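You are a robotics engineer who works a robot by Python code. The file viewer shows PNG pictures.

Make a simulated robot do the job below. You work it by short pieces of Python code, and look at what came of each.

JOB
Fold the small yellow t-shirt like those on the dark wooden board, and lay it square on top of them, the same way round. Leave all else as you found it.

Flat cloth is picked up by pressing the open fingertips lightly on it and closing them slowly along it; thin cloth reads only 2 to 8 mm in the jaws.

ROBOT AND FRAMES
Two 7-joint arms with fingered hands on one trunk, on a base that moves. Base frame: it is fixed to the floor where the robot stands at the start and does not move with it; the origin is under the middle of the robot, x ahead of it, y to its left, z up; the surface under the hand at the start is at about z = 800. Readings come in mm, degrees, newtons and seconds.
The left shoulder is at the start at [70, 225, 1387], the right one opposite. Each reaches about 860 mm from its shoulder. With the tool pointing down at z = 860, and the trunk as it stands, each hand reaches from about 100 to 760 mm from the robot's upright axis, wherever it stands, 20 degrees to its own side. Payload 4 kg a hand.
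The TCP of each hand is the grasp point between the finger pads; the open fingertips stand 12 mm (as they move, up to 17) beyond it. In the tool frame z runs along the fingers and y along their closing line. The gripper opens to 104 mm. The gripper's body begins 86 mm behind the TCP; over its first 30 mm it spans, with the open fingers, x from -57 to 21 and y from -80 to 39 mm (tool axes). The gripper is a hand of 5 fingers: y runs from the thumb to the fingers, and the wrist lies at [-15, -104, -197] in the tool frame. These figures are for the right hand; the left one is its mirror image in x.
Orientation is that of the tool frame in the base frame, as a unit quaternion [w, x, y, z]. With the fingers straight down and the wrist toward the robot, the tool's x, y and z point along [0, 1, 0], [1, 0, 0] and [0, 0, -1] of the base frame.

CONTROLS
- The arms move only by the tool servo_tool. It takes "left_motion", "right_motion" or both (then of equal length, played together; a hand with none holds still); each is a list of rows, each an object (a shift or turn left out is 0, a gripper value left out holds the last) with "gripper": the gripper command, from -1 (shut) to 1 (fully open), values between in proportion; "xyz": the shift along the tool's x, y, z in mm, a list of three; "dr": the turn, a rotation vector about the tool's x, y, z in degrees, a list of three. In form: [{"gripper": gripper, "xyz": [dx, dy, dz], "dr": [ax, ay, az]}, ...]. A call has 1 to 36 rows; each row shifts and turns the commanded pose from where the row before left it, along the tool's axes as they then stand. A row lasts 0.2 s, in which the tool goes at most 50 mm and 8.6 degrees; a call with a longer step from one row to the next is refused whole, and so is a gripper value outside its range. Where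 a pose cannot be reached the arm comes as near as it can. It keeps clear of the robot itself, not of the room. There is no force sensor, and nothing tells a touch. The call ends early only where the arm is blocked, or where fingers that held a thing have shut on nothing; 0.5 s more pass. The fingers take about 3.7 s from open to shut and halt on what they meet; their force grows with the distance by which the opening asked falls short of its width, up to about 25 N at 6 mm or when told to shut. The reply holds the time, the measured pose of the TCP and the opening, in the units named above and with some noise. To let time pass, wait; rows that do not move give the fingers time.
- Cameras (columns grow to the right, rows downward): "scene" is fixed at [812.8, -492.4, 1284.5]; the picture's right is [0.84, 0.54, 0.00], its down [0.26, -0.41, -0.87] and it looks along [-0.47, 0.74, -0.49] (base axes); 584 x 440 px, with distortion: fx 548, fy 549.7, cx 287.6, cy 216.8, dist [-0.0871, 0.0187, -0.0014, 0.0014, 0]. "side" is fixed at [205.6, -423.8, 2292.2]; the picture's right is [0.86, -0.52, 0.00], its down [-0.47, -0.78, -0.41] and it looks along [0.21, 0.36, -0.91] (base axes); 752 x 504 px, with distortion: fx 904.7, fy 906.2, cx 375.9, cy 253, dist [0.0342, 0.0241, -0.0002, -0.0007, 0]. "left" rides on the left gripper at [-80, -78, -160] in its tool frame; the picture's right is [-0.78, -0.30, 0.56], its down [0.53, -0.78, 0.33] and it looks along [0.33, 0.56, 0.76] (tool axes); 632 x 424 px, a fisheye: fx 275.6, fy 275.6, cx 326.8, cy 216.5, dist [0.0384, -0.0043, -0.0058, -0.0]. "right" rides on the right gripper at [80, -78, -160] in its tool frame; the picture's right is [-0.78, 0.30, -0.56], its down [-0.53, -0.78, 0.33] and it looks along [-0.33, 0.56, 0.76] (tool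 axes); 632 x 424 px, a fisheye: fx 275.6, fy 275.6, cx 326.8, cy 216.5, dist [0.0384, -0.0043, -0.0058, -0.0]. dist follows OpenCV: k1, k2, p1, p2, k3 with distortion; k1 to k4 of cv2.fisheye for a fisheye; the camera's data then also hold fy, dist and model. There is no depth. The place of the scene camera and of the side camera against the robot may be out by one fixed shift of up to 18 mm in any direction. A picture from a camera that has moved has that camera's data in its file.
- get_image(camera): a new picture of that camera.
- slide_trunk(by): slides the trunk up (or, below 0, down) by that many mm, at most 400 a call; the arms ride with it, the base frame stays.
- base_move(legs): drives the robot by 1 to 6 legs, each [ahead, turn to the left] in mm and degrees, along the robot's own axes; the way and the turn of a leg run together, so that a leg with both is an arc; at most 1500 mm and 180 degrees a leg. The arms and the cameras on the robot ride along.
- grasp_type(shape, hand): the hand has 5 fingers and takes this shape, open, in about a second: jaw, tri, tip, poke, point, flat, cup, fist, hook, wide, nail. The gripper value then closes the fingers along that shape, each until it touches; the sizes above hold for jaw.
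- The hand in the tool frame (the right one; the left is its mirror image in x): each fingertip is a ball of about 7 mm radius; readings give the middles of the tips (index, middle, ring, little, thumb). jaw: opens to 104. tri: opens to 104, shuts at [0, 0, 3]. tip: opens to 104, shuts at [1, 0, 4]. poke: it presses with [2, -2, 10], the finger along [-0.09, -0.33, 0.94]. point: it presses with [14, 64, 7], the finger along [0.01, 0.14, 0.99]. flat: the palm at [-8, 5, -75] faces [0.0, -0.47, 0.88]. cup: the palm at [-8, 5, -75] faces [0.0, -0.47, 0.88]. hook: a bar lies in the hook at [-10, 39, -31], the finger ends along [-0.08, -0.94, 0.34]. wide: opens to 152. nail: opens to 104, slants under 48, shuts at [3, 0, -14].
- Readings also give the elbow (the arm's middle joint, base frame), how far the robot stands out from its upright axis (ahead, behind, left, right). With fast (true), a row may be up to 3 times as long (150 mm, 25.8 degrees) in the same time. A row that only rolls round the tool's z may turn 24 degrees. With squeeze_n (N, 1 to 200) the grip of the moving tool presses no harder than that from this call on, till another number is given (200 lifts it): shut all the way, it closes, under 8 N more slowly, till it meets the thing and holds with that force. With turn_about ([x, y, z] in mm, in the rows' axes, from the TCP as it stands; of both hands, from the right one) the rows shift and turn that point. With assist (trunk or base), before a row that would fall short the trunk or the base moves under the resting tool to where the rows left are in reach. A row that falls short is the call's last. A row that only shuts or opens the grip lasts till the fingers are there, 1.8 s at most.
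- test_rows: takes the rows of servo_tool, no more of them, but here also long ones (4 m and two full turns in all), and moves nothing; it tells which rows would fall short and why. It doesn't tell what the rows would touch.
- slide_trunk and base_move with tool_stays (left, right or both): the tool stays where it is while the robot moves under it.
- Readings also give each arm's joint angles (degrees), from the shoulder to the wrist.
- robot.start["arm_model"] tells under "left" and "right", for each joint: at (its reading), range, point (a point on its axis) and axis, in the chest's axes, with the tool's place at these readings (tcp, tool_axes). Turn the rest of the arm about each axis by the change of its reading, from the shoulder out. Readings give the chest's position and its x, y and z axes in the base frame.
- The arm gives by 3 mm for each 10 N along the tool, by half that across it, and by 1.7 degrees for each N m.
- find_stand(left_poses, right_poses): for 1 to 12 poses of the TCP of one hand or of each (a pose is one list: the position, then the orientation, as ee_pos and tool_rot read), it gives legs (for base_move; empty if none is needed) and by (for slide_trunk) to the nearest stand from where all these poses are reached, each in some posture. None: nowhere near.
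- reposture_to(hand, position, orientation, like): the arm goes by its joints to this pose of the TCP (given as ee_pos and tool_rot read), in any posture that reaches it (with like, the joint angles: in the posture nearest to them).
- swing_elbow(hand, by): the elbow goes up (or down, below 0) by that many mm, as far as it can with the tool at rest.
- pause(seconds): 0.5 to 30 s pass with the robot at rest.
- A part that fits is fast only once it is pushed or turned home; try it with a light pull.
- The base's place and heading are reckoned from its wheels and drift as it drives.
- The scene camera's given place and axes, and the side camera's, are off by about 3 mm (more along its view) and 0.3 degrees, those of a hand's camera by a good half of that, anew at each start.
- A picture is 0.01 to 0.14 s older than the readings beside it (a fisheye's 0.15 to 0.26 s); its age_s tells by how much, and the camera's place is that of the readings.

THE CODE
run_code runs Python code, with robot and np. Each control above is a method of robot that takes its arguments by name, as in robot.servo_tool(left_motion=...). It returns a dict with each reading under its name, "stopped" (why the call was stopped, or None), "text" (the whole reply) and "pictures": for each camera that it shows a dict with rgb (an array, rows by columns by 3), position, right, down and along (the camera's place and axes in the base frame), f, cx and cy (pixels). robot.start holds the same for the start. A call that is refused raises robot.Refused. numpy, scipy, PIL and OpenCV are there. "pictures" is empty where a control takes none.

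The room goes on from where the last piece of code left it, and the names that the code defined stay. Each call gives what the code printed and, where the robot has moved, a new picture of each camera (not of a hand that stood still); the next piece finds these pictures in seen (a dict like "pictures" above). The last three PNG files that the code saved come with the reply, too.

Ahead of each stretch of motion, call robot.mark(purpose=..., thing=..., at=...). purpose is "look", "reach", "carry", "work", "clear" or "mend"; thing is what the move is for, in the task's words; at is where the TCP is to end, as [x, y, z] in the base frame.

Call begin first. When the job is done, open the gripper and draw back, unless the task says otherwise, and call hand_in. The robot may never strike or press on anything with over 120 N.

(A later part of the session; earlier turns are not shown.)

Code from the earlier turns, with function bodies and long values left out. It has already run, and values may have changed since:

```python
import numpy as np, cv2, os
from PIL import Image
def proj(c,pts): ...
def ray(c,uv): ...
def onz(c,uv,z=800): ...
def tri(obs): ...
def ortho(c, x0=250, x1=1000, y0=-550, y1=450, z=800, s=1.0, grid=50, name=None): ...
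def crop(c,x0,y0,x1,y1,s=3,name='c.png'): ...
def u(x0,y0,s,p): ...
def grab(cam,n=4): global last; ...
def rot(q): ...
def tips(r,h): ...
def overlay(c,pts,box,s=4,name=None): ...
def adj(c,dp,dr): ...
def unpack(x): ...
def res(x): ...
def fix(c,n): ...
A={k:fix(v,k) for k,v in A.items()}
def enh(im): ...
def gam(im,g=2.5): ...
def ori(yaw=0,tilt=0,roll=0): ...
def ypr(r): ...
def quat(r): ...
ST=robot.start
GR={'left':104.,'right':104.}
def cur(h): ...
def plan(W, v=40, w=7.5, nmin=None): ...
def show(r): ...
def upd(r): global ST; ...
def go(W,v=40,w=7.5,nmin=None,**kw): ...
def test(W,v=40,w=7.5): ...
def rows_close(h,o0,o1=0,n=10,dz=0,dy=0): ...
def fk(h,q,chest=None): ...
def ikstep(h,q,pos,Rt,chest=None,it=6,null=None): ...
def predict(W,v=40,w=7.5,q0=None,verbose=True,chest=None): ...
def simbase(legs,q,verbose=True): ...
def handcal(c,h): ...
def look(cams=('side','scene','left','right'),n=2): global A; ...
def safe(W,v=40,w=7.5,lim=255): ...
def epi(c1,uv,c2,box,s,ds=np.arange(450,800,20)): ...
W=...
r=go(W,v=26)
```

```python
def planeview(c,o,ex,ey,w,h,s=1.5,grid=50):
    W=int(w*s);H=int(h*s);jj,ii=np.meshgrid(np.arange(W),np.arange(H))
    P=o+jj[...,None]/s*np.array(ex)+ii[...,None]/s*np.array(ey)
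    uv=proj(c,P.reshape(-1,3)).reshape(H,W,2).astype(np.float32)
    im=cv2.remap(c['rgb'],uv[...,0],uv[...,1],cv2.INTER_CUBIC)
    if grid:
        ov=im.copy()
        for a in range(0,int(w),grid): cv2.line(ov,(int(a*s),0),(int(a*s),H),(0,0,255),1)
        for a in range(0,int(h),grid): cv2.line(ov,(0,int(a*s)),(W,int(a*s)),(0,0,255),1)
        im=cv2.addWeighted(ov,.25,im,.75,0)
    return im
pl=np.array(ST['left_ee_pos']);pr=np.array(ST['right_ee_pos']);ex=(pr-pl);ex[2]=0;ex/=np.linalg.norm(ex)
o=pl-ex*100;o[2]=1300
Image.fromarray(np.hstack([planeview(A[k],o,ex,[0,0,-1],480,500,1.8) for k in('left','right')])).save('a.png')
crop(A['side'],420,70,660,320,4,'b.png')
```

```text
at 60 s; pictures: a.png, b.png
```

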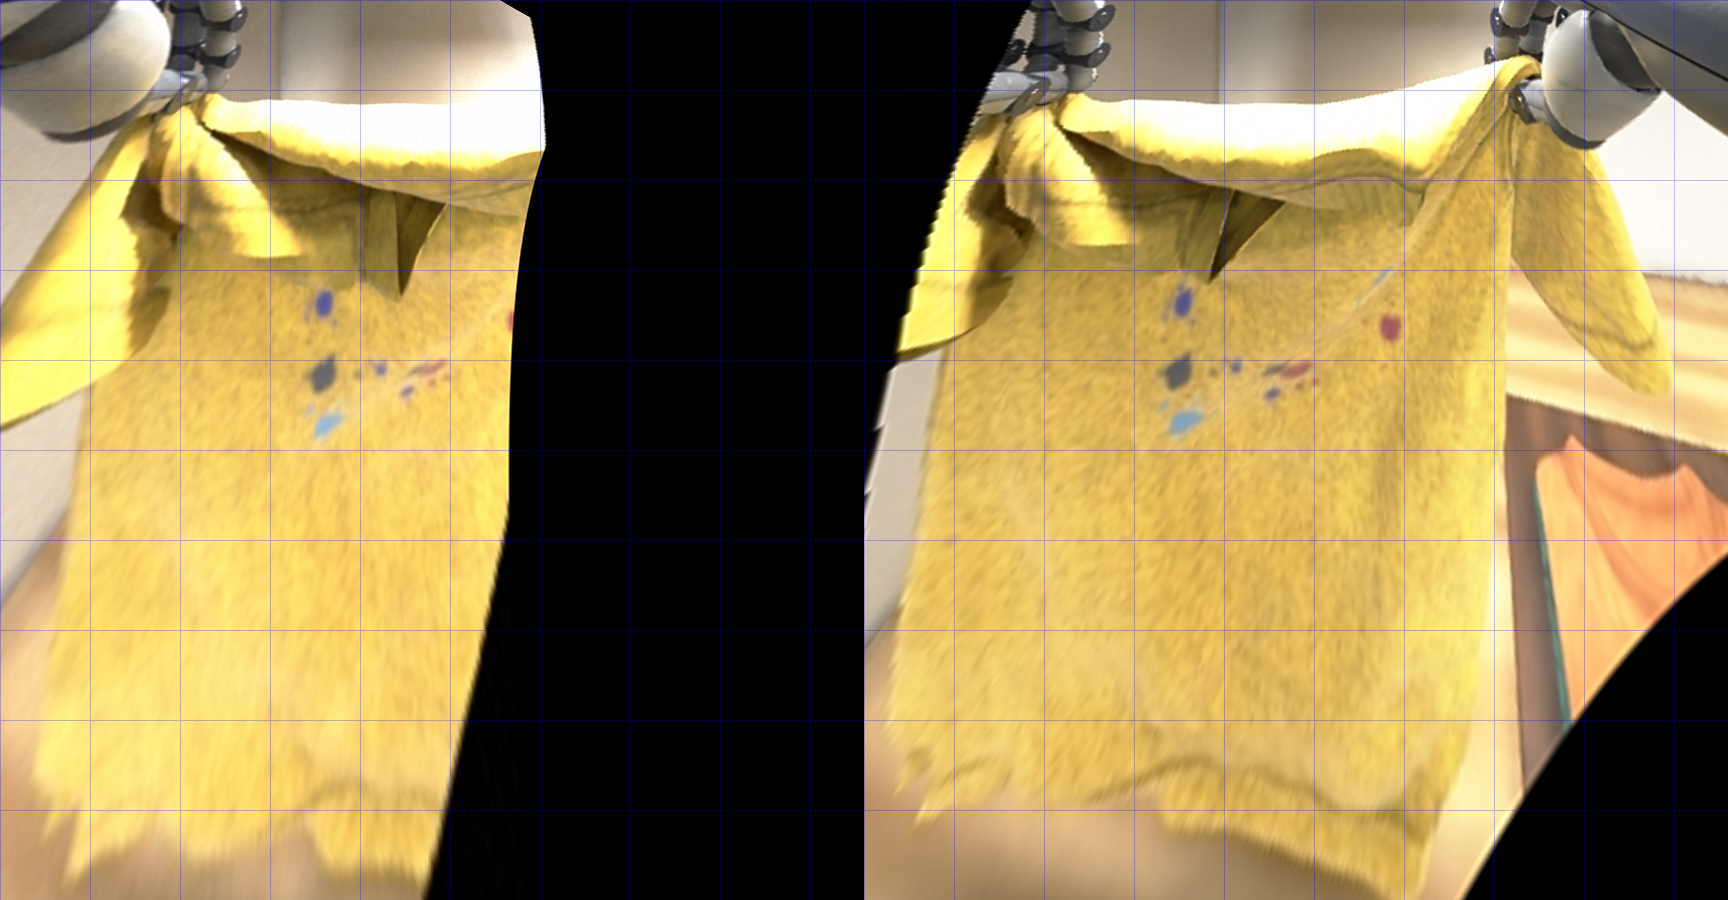

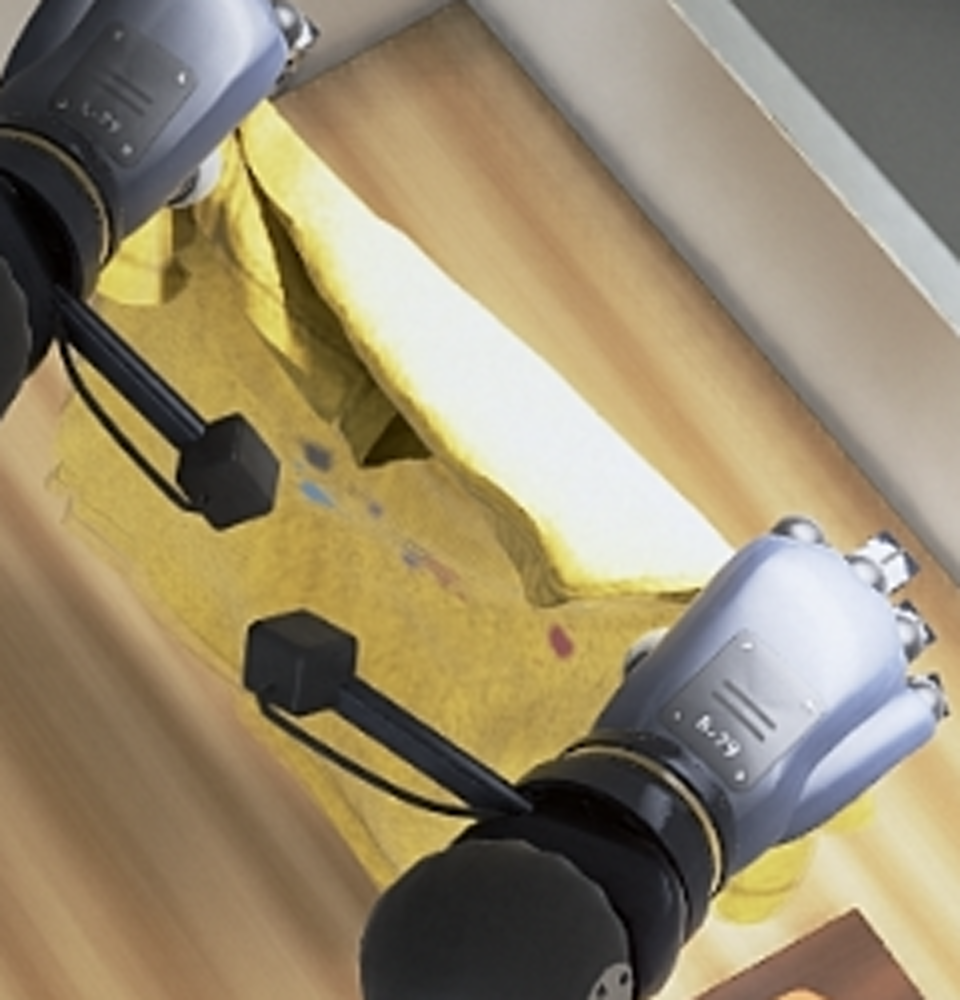

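```python
Sc=A['scene'];S=A['side'];Rr=A['right'];L=A['left']
print('hem right',tri([(Sc,(424,393)),(Rr,(172,417))]))
print('hem left',tri([(S,u(420,70,4,(66,520))),(L,(491,409))]))
print('cuff right',tri([(S,u(420,70,4,(745,920))),(Sc,(388,172))]), tri([(S,u(420,70,4,(745,920))),(Rr,(312,394))]))
for yl in (10,18,25):
    W={'left':[[800,170,1230,yl,36,8,0],[880,195,1195,yl,38,8,0],[800,190,1150,yl,34,6,0],[640,175,1010,yl,22,4,0],[490,158,890,yl,5,0,0]],
   'right':[[830,-85,1260,8,36,8,0],[905,-58,1232,8,38,6,0],[822,-66,1186,8,34,4,0],[645,-82,1025,8,22,2,0],[477,-98,890,8,5,0,0]]}
    predict(W)
test(W)
```

```text
hem right (array([720.2, -85.1, 861.5]), [6.1, 6.1])
hem left (array([673.9, 145.1, 915.4]), [3.0, 3.0])
cuff right (array([ 707.6, -195.4, 1146.9]), [2.0, 2.0]) (array([ 710.6, -193.6, 1139.9]), [1.9, 1.9])
left n 19 elbow y 248.0 319.0 zmin 1090.0 end [ 107.  319. 1100.] q [ -8.  32. -37. 116. -13. -61.  53.] margin [ 58.  33. 109.  28. 145.  28. 119.] err 0.0
right n 19 elbow y -379.0 -286.0 zmin 1066.0 end [ 174. -379. 1077.] q [-17.  17. -41. 118. -30. -65.  52.] margin [ 49.  33. 106.  24. 134.  41. 120.] err 0.0
left n 19 elbow y 233.0 307.0 zmin 1084.0 end [ 112.  307. 1093.] q [ -7.  30. -39. 116. -18. -67.  60.] margin [ 59.  30. 108.  28. 141.  25. 112.] err 0.0
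right n 19 elbow y -379.0 -286.0 zmin 1066.0 end [ 174. -379. 1077.] q [-17.  17. -41. 118. -30. -65.  52.] margin [ 49.  33. 106.  24. 134.  41. 120.] err 0.0
left n 19 elbow y 216.0 295.0 zmin 1079.0 end [ 117.  295. 1087.] q [ -6.  27. -40. 115. -22. -72.  66.] margin [ 60.  27. 107.  29. 135.  22. 106.] err 0.0
right n 19 elbow y -379.0 -286.0 zmin 1066.0 end [ 174. -379. 1077.] q [-17.  17. -41. 118. -30. -65.  52.] margin [ 49.  33. 106.  24. 134.  41. 120.] err 0.0
19 every row is in reach
left fingertips at the last pose, as now bent (base frame): [[503.0, 157.0, 887.0], [495.0, 173.0, 888.0], [482.0, 186.0, 891.0], [477.0, 200.0, 903.0], [494.0, 160.0, 893.0]]
right fingertips at the last pose, as now bent (base frame): [[488.0, -91.0, 884.0], [492.0, -110.0, 885.0], [486.0, -126.0, 888.0], [489.0, -141.0, 901.0], [482.0, -102.0, 889.0]]
at 60 s; pictures: scene, side
```

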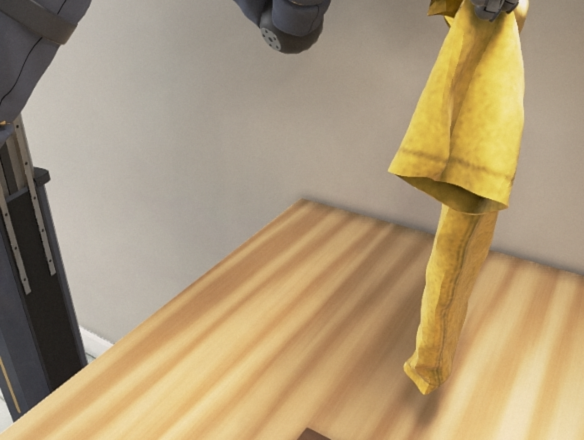

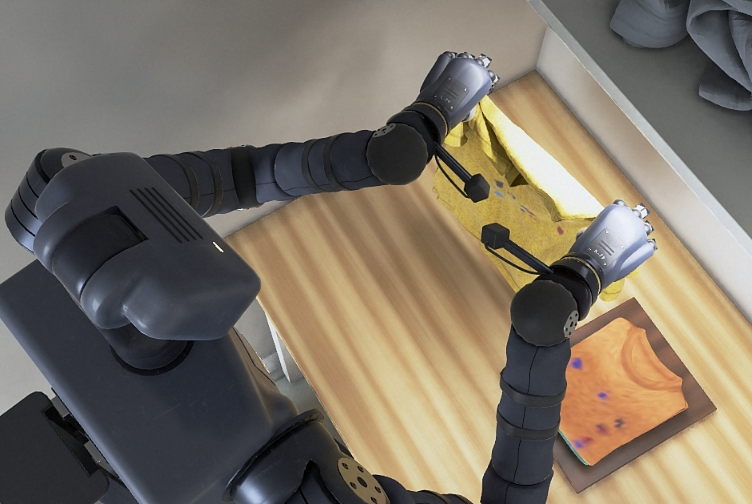

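```python
def swung(h,q,dq3):
    p,Rm=fk(h,q)[:2];q=np.array(q,float);q30=q[2];sg=np.sign(dq3)
    for i in range(200):
        if (q[2]-q30)*sg>=abs(dq3): break
        q,e=ikstep(h,q,p,Rm,null=np.array([0,0,.05*sg,0,0,0,0]),it=3)
    return q
yl=15
W={'left':[[800,165,1215,yl,36,8,0],[865,188,1160,yl,36,8,0],[795,184,1105,yl,32,6,0],[645,170,985,yl,20,4,0],[505,156,890,yl,5,0,0]],
   'right':[[830,-88,1255,8,36,8,0],[890,-62,1210,8,36,6,0],[812,-68,1152,8,32,4,0],[640,-83,1012,8,20,2,0],[480,-96,890,8,5,0,0]]}
for d in (0,10,20,30):
    q=swung('left',ST['left_joint angles'],d);print(d,q.round(),fk('left',q)[2][3].round())
    o=predict({'left':W['left']},q0={'left':q});print(o['left']['E'][::2,1].round(),o['left']['Q'][::2,1].round())
```

```text
0 [ 41.   7. -42. 114. -26. -98.  37.] [ 378.  227. 1147.]
left n 17 elbow y 240.0 309.0 zmin 1085.0 end [ 125.  309. 1093.] q [ -5.  30. -39. 114. -15. -65.  57.] margin [ 61.  32. 108.  30. 142.  26. 115.] err 0.0
[240. 251. 241. 257. 271. 281. 289. 299. 309.] [ 9. 11.  9. 13. 17. 20. 23. 26. 30.]
10 [ 33.  -4. -31. 114. -35. -90.  24.] [ 353.  160. 1118.]
left n 17 elbow y 175.0 232.0 zmin 1061.0 end [  88.  232. 1071.] q [-14.  16. -24. 114. -16. -60.  39.] margin [ 52.  21. 119.  30. 133.  32. 133.] err 0.0
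[175. 193. 195. 203. 210. 214. 218. 224. 232.] [-2.  0.  0.  3.  6.  8. 11. 13. 16.]
20 [ 25. -18. -22. 114. -44. -80.  11.] [ 326.   78. 1113.]
left n 17 elbow y 95.0 140.0 zmin 1057.0 end [  74.  140. 1067.] q [-19.  -0. -11. 114. -16. -55.  18.] margin [ 47.   7. 130.  30. 126.  42. 148.] err 0.0
[ 95. 123. 139. 138. 136. 133. 132. 135. 140.] [-16. -12. -10.  -9.  -7.  -6.  -5.  -3.  -0.]
30 [ 20. -35. -11. 114. -51. -66.  -2.] [ 300.  -11. 1141.]
left n 17 elbow y 9.0 79.0 zmin 1076.0 end [  87.   49. 1083.] q [-20. -17.   1. 114. -13. -51.  -4.] margin [ 46.  -9. 141.  30. 119.  53. 163.] err 0.0
[ 9. 48. 79. 70. 60. 51. 46. 46. 49.] [-32. -26. -22. -22. -22. -21. -21. -19. -17.]
at 60 s; pictures: none, as the robot has not moved
```

```python
robot.mark(purpose='work',thing='yellow t-shirt, lay out face down',at=[645,170,985])
r=upd(robot.swing_elbow(hand='left',by=-28))
W1={h:W[h][:4] for h in W};safe(W1)
r=go(W1,v=[32,28,24,26])
look(n=2)
ortho(A['side'],330,1000,-300,340,s=1.4,name='a.png')
```

```text
t 60.4 stopped None out [620.0, 270.0, 310.0, 420.0] chest [129.3, -74.5, 1385.8] base [129.0, -73.5, 10.2]
  left [699.4, 121.0, 1245.4] [17.9 33.  10. ] w 4.2 elb [359.0, 174.0, 1123.0] [34.2, -1.8, -33.4, 114.4, -33.4, -92.2, 26.6]
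  right [735.9, -135.7, 1244.3] [ 8.  32.5 10.4] w 0.8 elb [417.0, -376.0, 1125.0] [28.1, 22.9, -17.8, 126.1, 9.9, -76.6, 33.4]
left n 14 elbow y 187.0 232.0 zmin 1066.0 end [ 200.  232. 1066.] q [  6.  13. -27. 107. -23. -62.  39.] margin [ 72.  23. 117.  35. 135.  31. 133.] err 0.0
right n 14 elbow y -358.0 -294.0 zmin 1066.0 end [ 285. -351. 1066.] q [  3.  15. -34. 118. -21. -67.  43.] margin [ 69.  34. 113.  25. 143.  42. 129.] err 0.0
t 65.2 stopped stopped in row 17 (left hand): the arm was blocked; the commanded pose is now the measured one out [670.0, 270.0, 380.0, 370.0] chest [129.9, -75.3, 1387.0] base [129.1, -73.5, 10.1]
  left [727.3, 171.5, 1051.8] [15.  27.3  4.4] w 4.1 elb [283.0, 264.0, 1099.0] [23.0, 16.1, -35.7, 99.8, -20.8, -64.1, 47.3]
  right [733.8, -75.4, 1088.6] [ 8.  27.5  2.7] w 0.8 elb [365.0, -332.0, 1086.0] [18.2, 14.1, -31.5, 111.1, -14.7, -65.2, 40.3]
time_s: 65.2
left_ee_pos: [727.3, 171.5, 1051.8]
left_tool_rot: [0.114, 0.584, 0.776, 0.21]
left_gripper_width: 4.1
left_shape: jaw
left_fingertips: [[-6.6, 11.6, 4.2], [10.7, 10.7, 3.5], [28.2, 4.5, 0.6], [42.9, 8.4, -12.0], [0.8, 5.1, -1.8]]
left_joint angles: [23.0, 16.1, -35.7, 99.8, -20.8, -64.1, 47.3]
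left_elbow: [283.0, 264.0, 1099.0]
right_ee_pos: [733.8, -75.4, 1088.6]
right_tool_rot: [0.139, 0.633, 0.736, 0.194]
right_gripper_width: 0.8
right_shape: jaw
right_fingertips: [[6.5, 8.6, 5.2], [-12.0, 10.3, 4.0], [-27.5, 1.6, 0.7], [-42.7, 4.7, -11.3], [-2.5, 3.3, -1.0]]
right_joint angles: [18.2, 14.1, -31.5, 111.1, -14.7, -65.2, 40.3]
right_elbow: [365.0, -332.0, 1086.0]
left joints allow a turn about the tool's z of: [240.0, -50.0]
right joints allow a turn about the tool's z of: [40.0, -260.0]
trunk travel left (down, up): [-882.0, 58.0]
robot x, y, heading: [129.1, -73.5, 10.1]
stands out: [670.0, 270.0, 380.0, 370.0]
chest position: [129.9, -75.3, 1387.0]
chest axes: [[0.9849, 0.1732, -0.0001], [-0.1732, 0.9849, 0.0016], [0.0004, -0.0016, 1.0]]
stopped in row 17 (left hand): the arm was blocked; the commanded pose is now the measured one
at 67 s; pictures: scene, right, left, side, a.png
```

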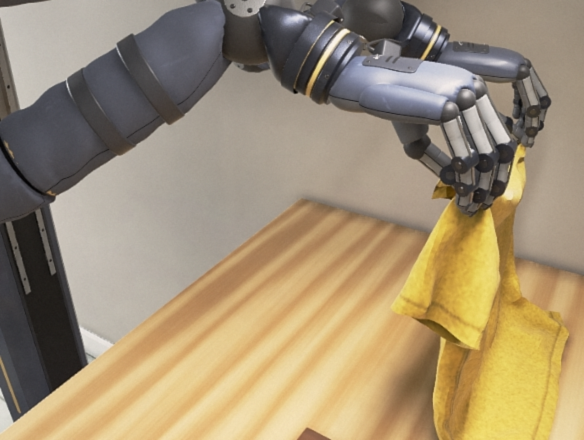

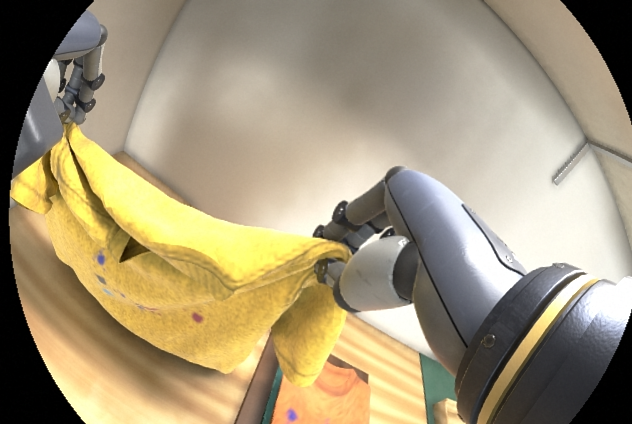

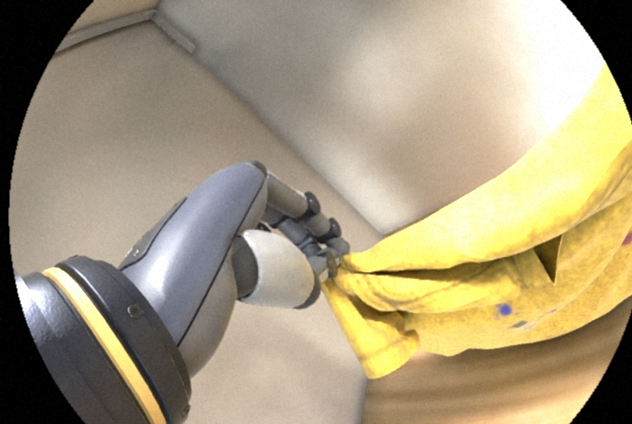

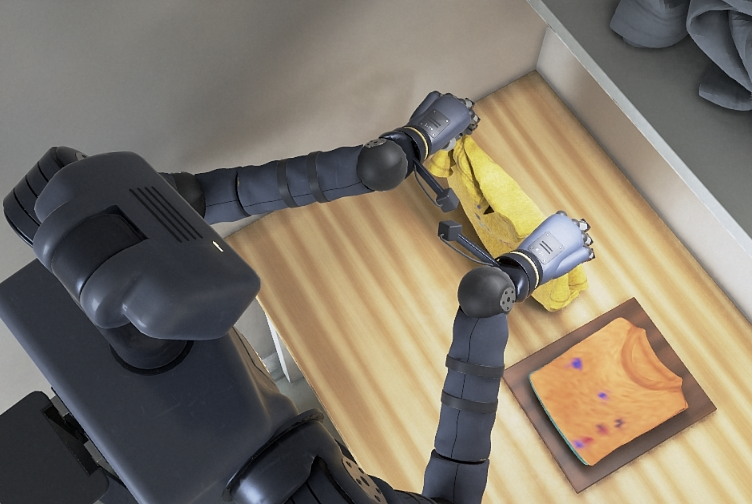

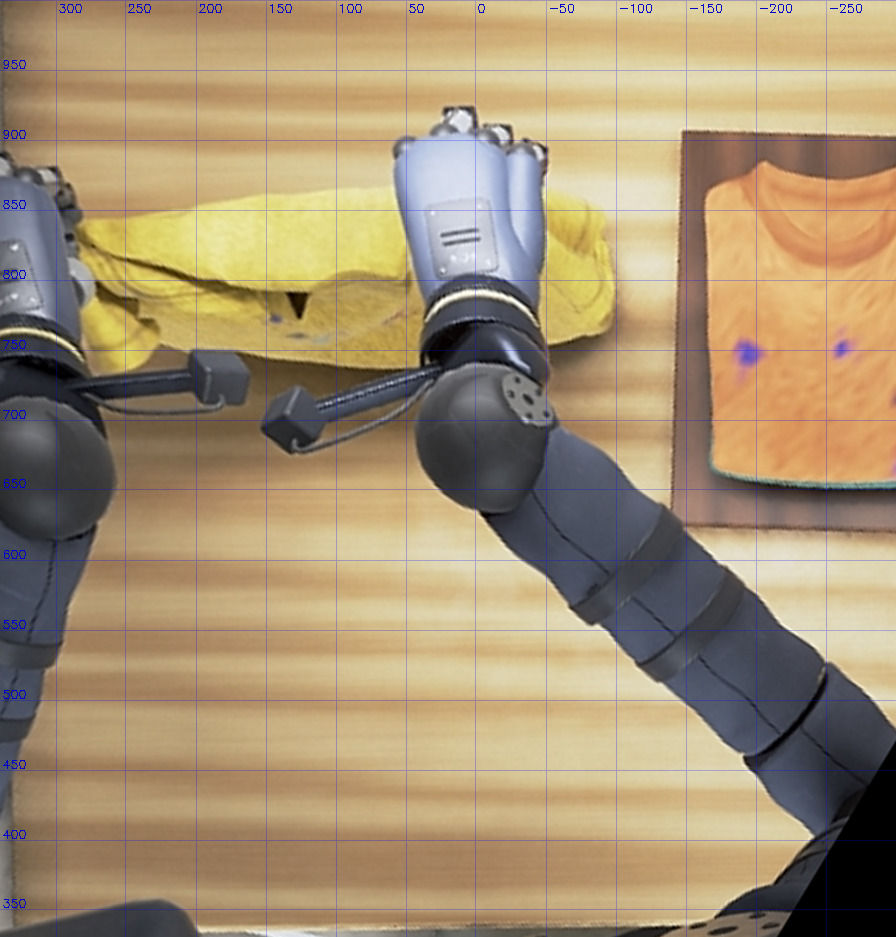

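```python
yl=15
W={'left':[[645,168,985,yl,20,4,0],[505,154,890,yl,5,0,0]],'right':[[640,-84,1012,8,20,2,0],[480,-98,890,8,5,0,0]]}
for d in (5,10,15,20):
    q=swung('left',ST['left_joint angles'],d);print(d,q.round(),fk('left',q)[2][3].round())
    o=predict({'left':W['left']},q0={'left':q},verbose=False);print(o['left']['E'][:,1].round(),o['left']['Q'][:,1].round())
```

```text
5 [ 20.  12. -30. 100. -22. -62.  42.] [ 276.  238. 1088.]
[242. 246. 250. 254. 258. 262. 267.] [13. 15. 16. 18. 19. 21. 22.]
10 [ 18.   8. -26. 100. -24. -60.  36.] [ 269.  214. 1081.]
[217. 219. 222. 225. 229. 233. 237.] [ 9. 10. 12. 13. 14. 16. 17.]
15 [ 16.   3. -20. 100. -25. -58.  30.] [ 264.  185. 1075.]
[186. 188. 190. 192. 195. 198. 202.] [ 4.  5.  6.  7.  8. 10. 11.]
20 [ 14.  -3. -16. 100. -26. -55.  24.] [ 260.  156. 1072.]
[156. 157. 158. 159. 161. 164. 167.] [-2. -1.  0.  1.  2.  4.  5.]
at 67 s; pictures: none, as the robot has not moved
```

```python
robot.mark(purpose='mend',thing='left elbow away from the wall',at=[727,171,1052])
r=upd(robot.swing_elbow(hand='left',by=-22))
def go(W,v=40,w=7.5,nmin=None,chunk=36,lim=238,**kw):
    rows=plan(W,v,w,nmin);N=len(next(iter(rows.values())))
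    k=int(np.ceil(N/chunk));sz=int(np.ceil(N/k))
    for i in range(0,N,sz):
        r=upd(robot.servo_tool(**{h:x[i:i+sz] for h,x in rows.items()},**kw))
        for h in W: GR[h]=(rows[h+'_motion'][min(i+sz,N)-1]['gripper']+1)*52
        if r['stopped']: break
        if 'left' in W and r['left_elbow'][1]>lim and i+sz<N: print('HALT: elbow');r['halt']=True;break
    return r
safe(W,lim=225)
robot.mark(purpose='work',thing='yellow t-shirt, lay out face down',at=[505,154,890])
r=go(W,v=26,chunk=6,lim=215)
look(n=2)
ortho(A['side'],330,1000,-300,340,s=1.4,name='a.png')
```

```text
t 68.0 stopped None out [670.0, 270.0, 320.0, 360.0] chest [129.5, -74.2, 1387.4] base [129.1, -73.5, 10.0]
  left [727.0, 171.8, 1051.5] [15.  27.2  4.3] w 4.1 elb [269.0, 212.0, 1080.0] [17.5, 7.0, -24.9, 99.7, -24.0, -59.8, 35.6]
  right [733.7, -74.4, 1088.7] [ 8.  27.5  2.7] w 0.8 elb [365.0, -332.0, 1086.0] [18.2, 14.0, -31.5, 111.0, -14.8, -65.1, 40.3]
left n 9 elbow y 213.0 233.0 zmin 1063.0 end [  88.  233. 1073.] q [-14.  16. -24. 114. -16. -60.  39.] margin [ 52.  31. 122.  30. 140.  54. 133.] err 0.0
right n 9 elbow y -380.0 -339.0 zmin 1067.0 end [ 178. -380. 1077.] q [-16.  17. -41. 117. -30. -65.  52.] margin [ 50.  38. 106.  25. 134.  48. 120.] err 0.0
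Traceback (most recent call last):
  File "code38", line 13, in <module>
    safe(W,lim=225)
    ~~~~^^^^^^^^^^^
  File "code25", line 4, in safe
    if 'left' in o: assert o['left']['E'][:,1].max()<lim,'elbow near wall'
                           ^^^^^^^^^^^^^^^^^^^^^^^^^^^^^
AssertionError: elbow near wall
at 68 s; pictures: scene, side
```

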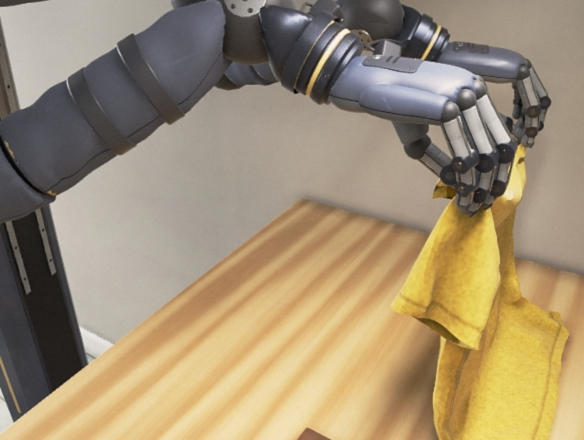

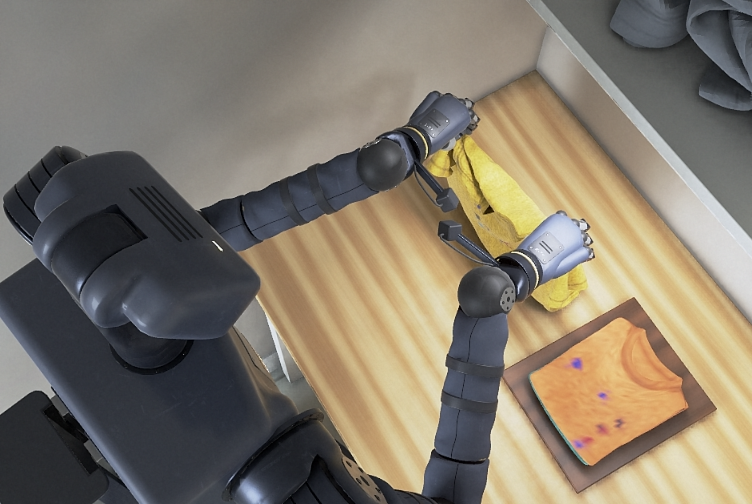

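```python
W={'left':[[645,165,985,17,20,4,0],[505,150,890,19,5,2,0]],'right':[[640,-86,1012,8,20,2,0],[480,-101,890,8,5,0,0]]}
safe(W,lim=235)
robot.mark(purpose='work',thing='yellow t-shirt, lay out face down',at=[505,150,890])
r=go(W,v=26,chunk=5,lim=236)
look(n=2)
ortho(A['side'],330,1000,-300,340,s=1.4,name='a.png')
```

```text
left n 9 elbow y 208.0 212.0 zmin 1061.0 end [  92.  212. 1068.] q [-13.  12. -25. 113. -23. -64.  42.] margin [ 53.  30. 122.  31. 138.  51. 130.] err 0.0
right n 9 elbow y -383.0 -340.0 zmin 1068.0 end [ 177. -383. 1078.] q [-16.  18. -41. 117. -30. -65.  52.] margin [ 50.  38. 106.  25. 134.  49. 120.] err 0.0
t 70.2 stopped None out [590.0, 270.0, 360.0, 380.0] chest [129.1, -73.3, 1387.0] base [129.1, -73.5, 10.0]
  left [643.0, 165.5, 984.1] [16.6 19.9  4.1] w 4.1 elb [203.0, 234.0, 1068.0] [6.8, 13.0, -29.5, 106.9, -24.7, -64.3, 42.9]
  right [637.1, -86.3, 1010.5] [ 7.8 20.   1.9] w 0.8 elb [284.0, -356.0, 1068.0] [3.0, 16.0, -34.5, 118.1, -21.1, -66.3, 44.2]
t 72.3 stopped None out [510.0, 270.0, 370.0, 380.0] chest [129.1, -73.2, 1387.2] base [129.1, -73.5, 10.0]
  left [557.0, 157.1, 923.4] [18.5 10.9  3.1] w 4.1 elb [138.0, 236.0, 1066.0] [-4.5, 15.4, -29.8, 111.4, -24.1, -66.1, 46.0]
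  right [539.0, -95.9, 934.6] [ 8.1 10.8  0.7] w 0.8 elb [213.0, -376.0, 1071.1] [-9.9, 17.5, -38.4, 119.5, -26.6, -66.1, 48.7]
t 73.8 stopped None out [460.0, 270.0, 380.0, 380.0] chest [130.0, -73.2, 1387.2] base [129.1, -73.5, 10.0]
  left [504.9, 151.3, 890.1] [19.   5.1  1.8] w 3.9 elb [100.0, 238.0, 1072.0] [-11.3, 17.0, -29.1, 113.2, -22.0, -65.4, 47.1]
  right [480.0, -101.1, 890.3] [ 8.2  4.9 -0.1] w 0.8 elb [176.0, -381.0, 1078.0] [-16.8, 17.4, -40.2, 117.7, -29.6, -65.1, 51.1]
at 77 s; pictures: scene, right, left, side, a.png
```

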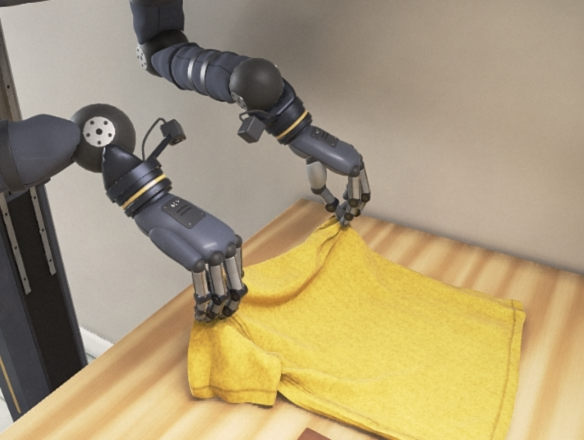

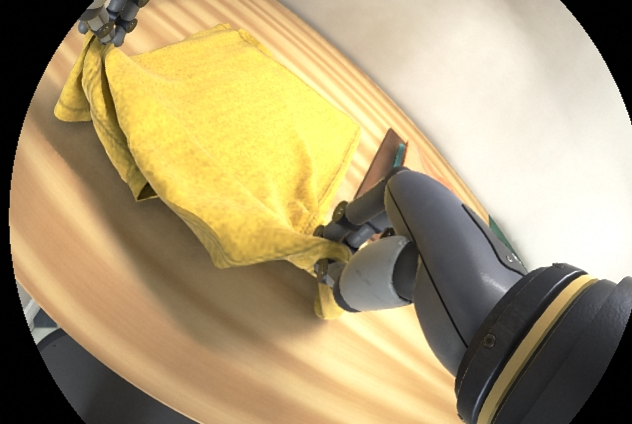

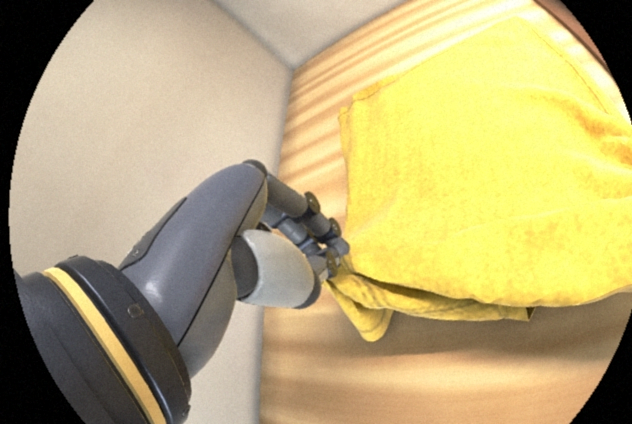

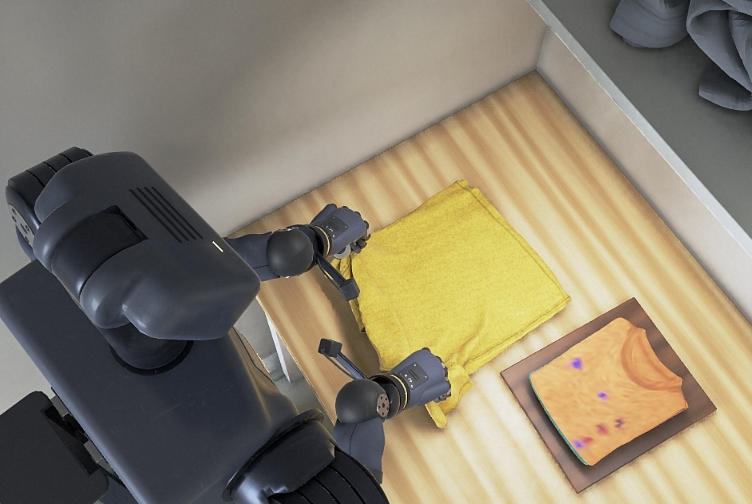

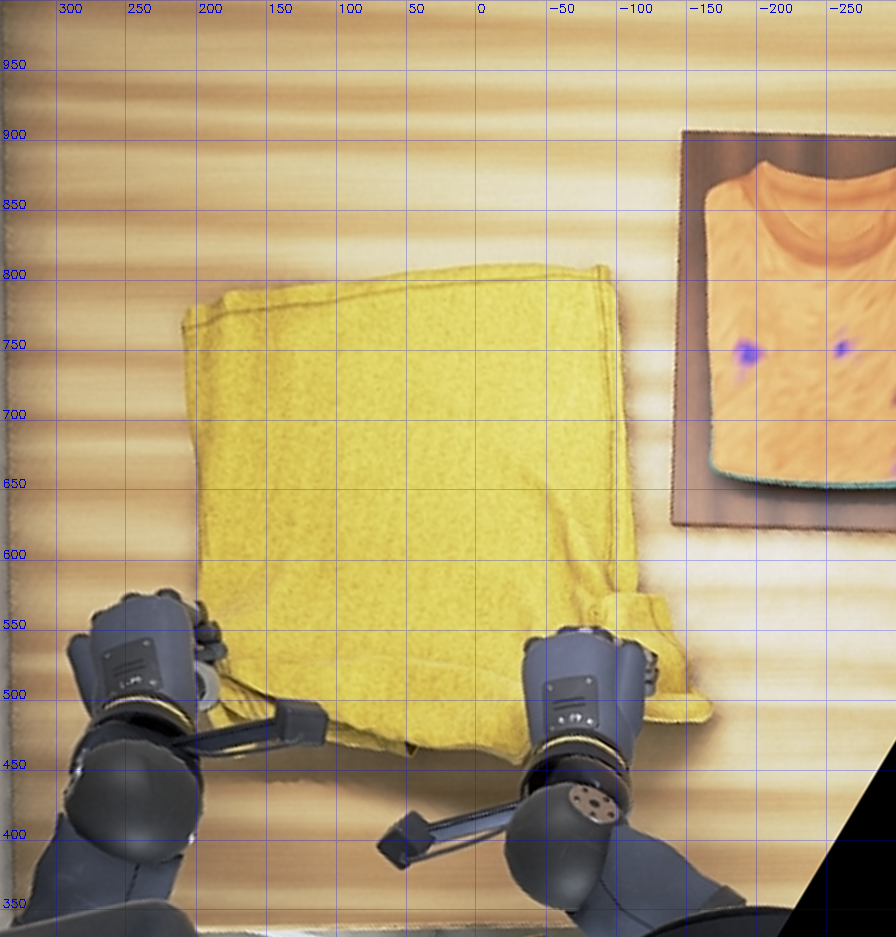

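```python
Image.fromarray(gam(crop(A['right'],30,0,370,330,3.4,None),1.3)).save('a.png')
Image.fromarray(gam(crop(A['left'],300,200,632,380,4.5,None),1.5)).save('b.png')
crop(A['scene'],170,190,400,420,4.5,'c.png')
Sc=A['scene'];S=A['side'];Rr=A['right'];L=A['left']
print('collar left corner',tri([(Rr,(137,201)),(L,(530,321))]))
print('left cuff',tri([(Rr,(60,120)),(L,(372,341))]))
```

```text
collar left corner (array([453.6,  32.5, 836.6]), [1.0, 1.0])
left cuff (array([456.8, 156.6, 823. ]), [2.1, 2.1])
at 77 s; pictures: a.png, b.png, c.png
```

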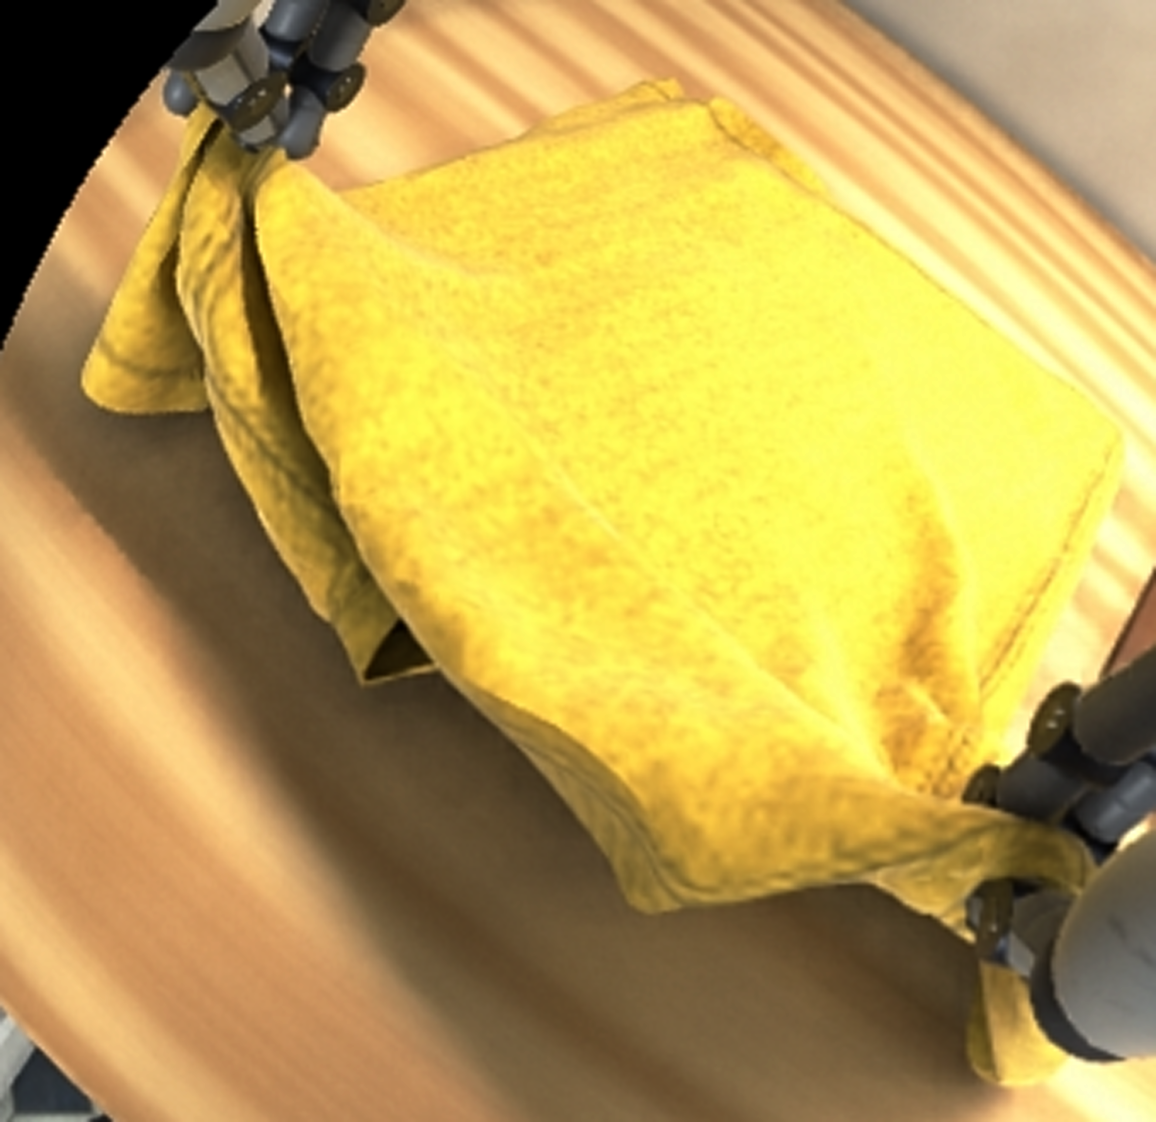

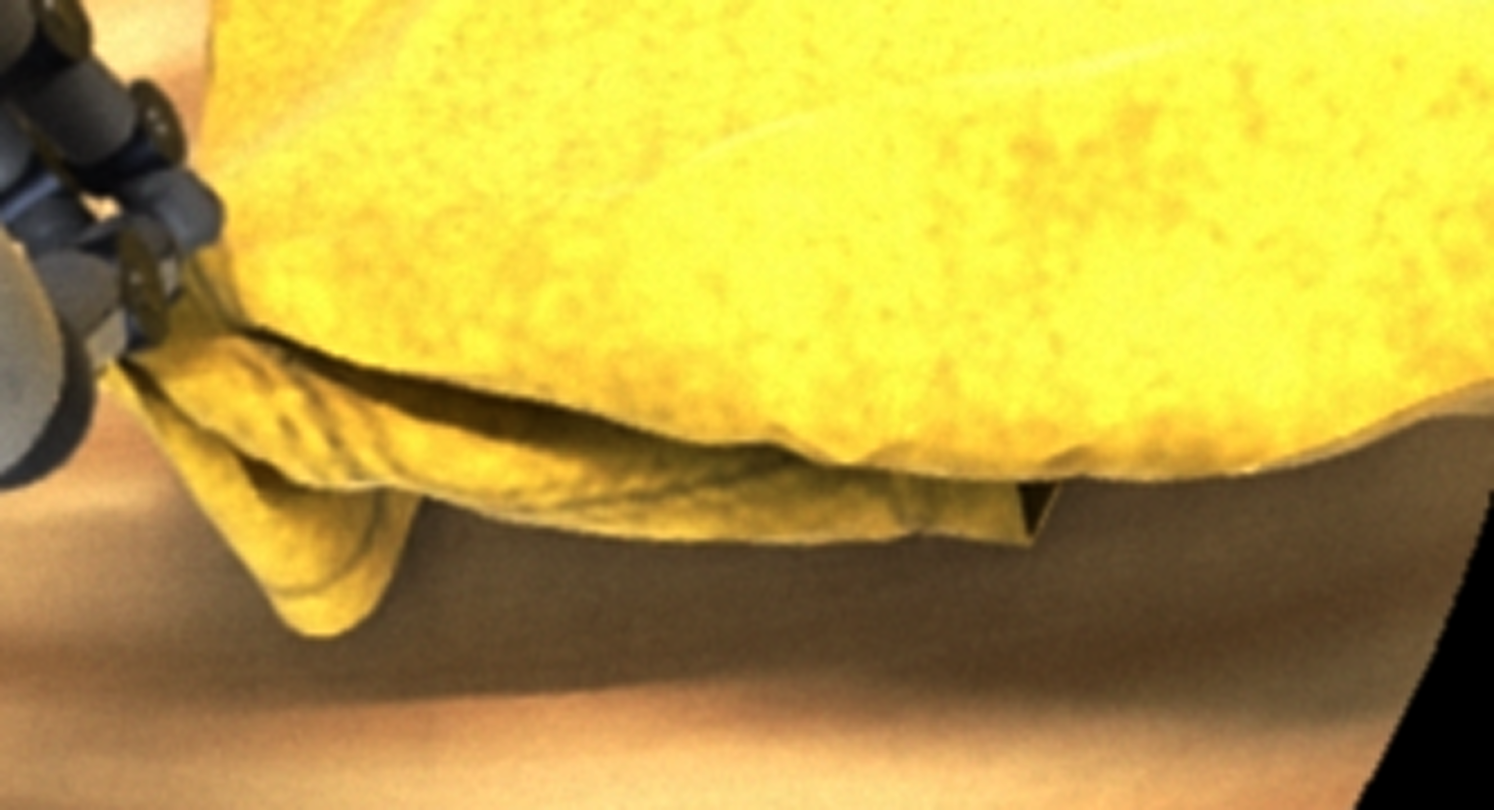

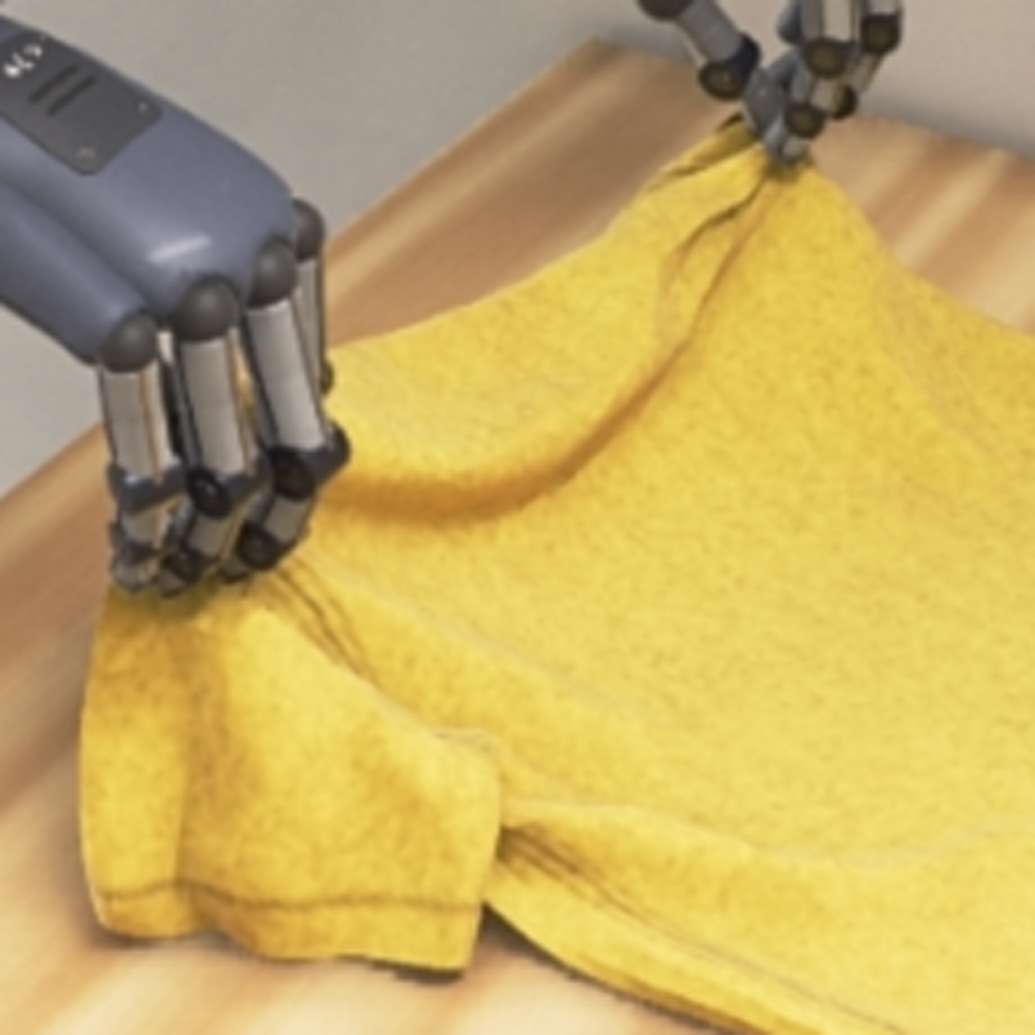

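```python
W={'left':[[503,151,858,21,10,0,0],[524,152,828,22,16,0,0]],'right':[[477,-103,858,8,12,0,0],[494,-103,826,8,22,0,0]]}
safe(W,lim=240)
robot.mark(purpose='work',thing='yellow t-shirt, lay out face down',at=[524,152,828])
r=go(W,v=12,chunk=7,lim=240)
look(n=2)
Image.fromarray(gam(crop(A['right'],10,0,370,330,3.2,None),1.3)).save('a.png')
Image.fromarray(gam(crop(A['left'],280,180,632,380,4.2,None),1.5)).save('b.png')
```

```text
left n 3 elbow y 205.0 230.0 zmin 1067.0 end [  90.  205. 1067.] q [-14.  11. -28.  97. -44. -45.  65.] margin [ 51.  34. 118.  36. 120.  58. 107.] err 0.0
right n 3 elbow y -384.0 -368.0 zmin 1081.0 end [ 146. -368. 1081.] q [-22.  14. -38.  98. -66. -41.  81.] margin [ 44.  37. 107.  32.  98.  59.  91.] err 0.0
t 79.1 stopped None out [470.0, 270.0, 350.0, 370.0] chest [129.8, -73.2, 1387.4] base [129.1, -73.5, 10.0]
  left [524.0, 152.1, 827.8] [21.8 16.  -0. ] w 4.1 elb [92.0, 209.0, 1068.0] [-13.5, 12.1, -28.5, 96.6, -43.9, -45.6, 65.9]
  right [493.8, -103.0, 825.6] [ 8.  22.  -0.2] w 0.8 elb [151.0, -372.0, 1081.0] [-20.8, 14.9, -39.7, 98.0, -65.4, -42.9, 81.9]
at 80 s; pictures: scene, right, left, side, a.png, b.png
```

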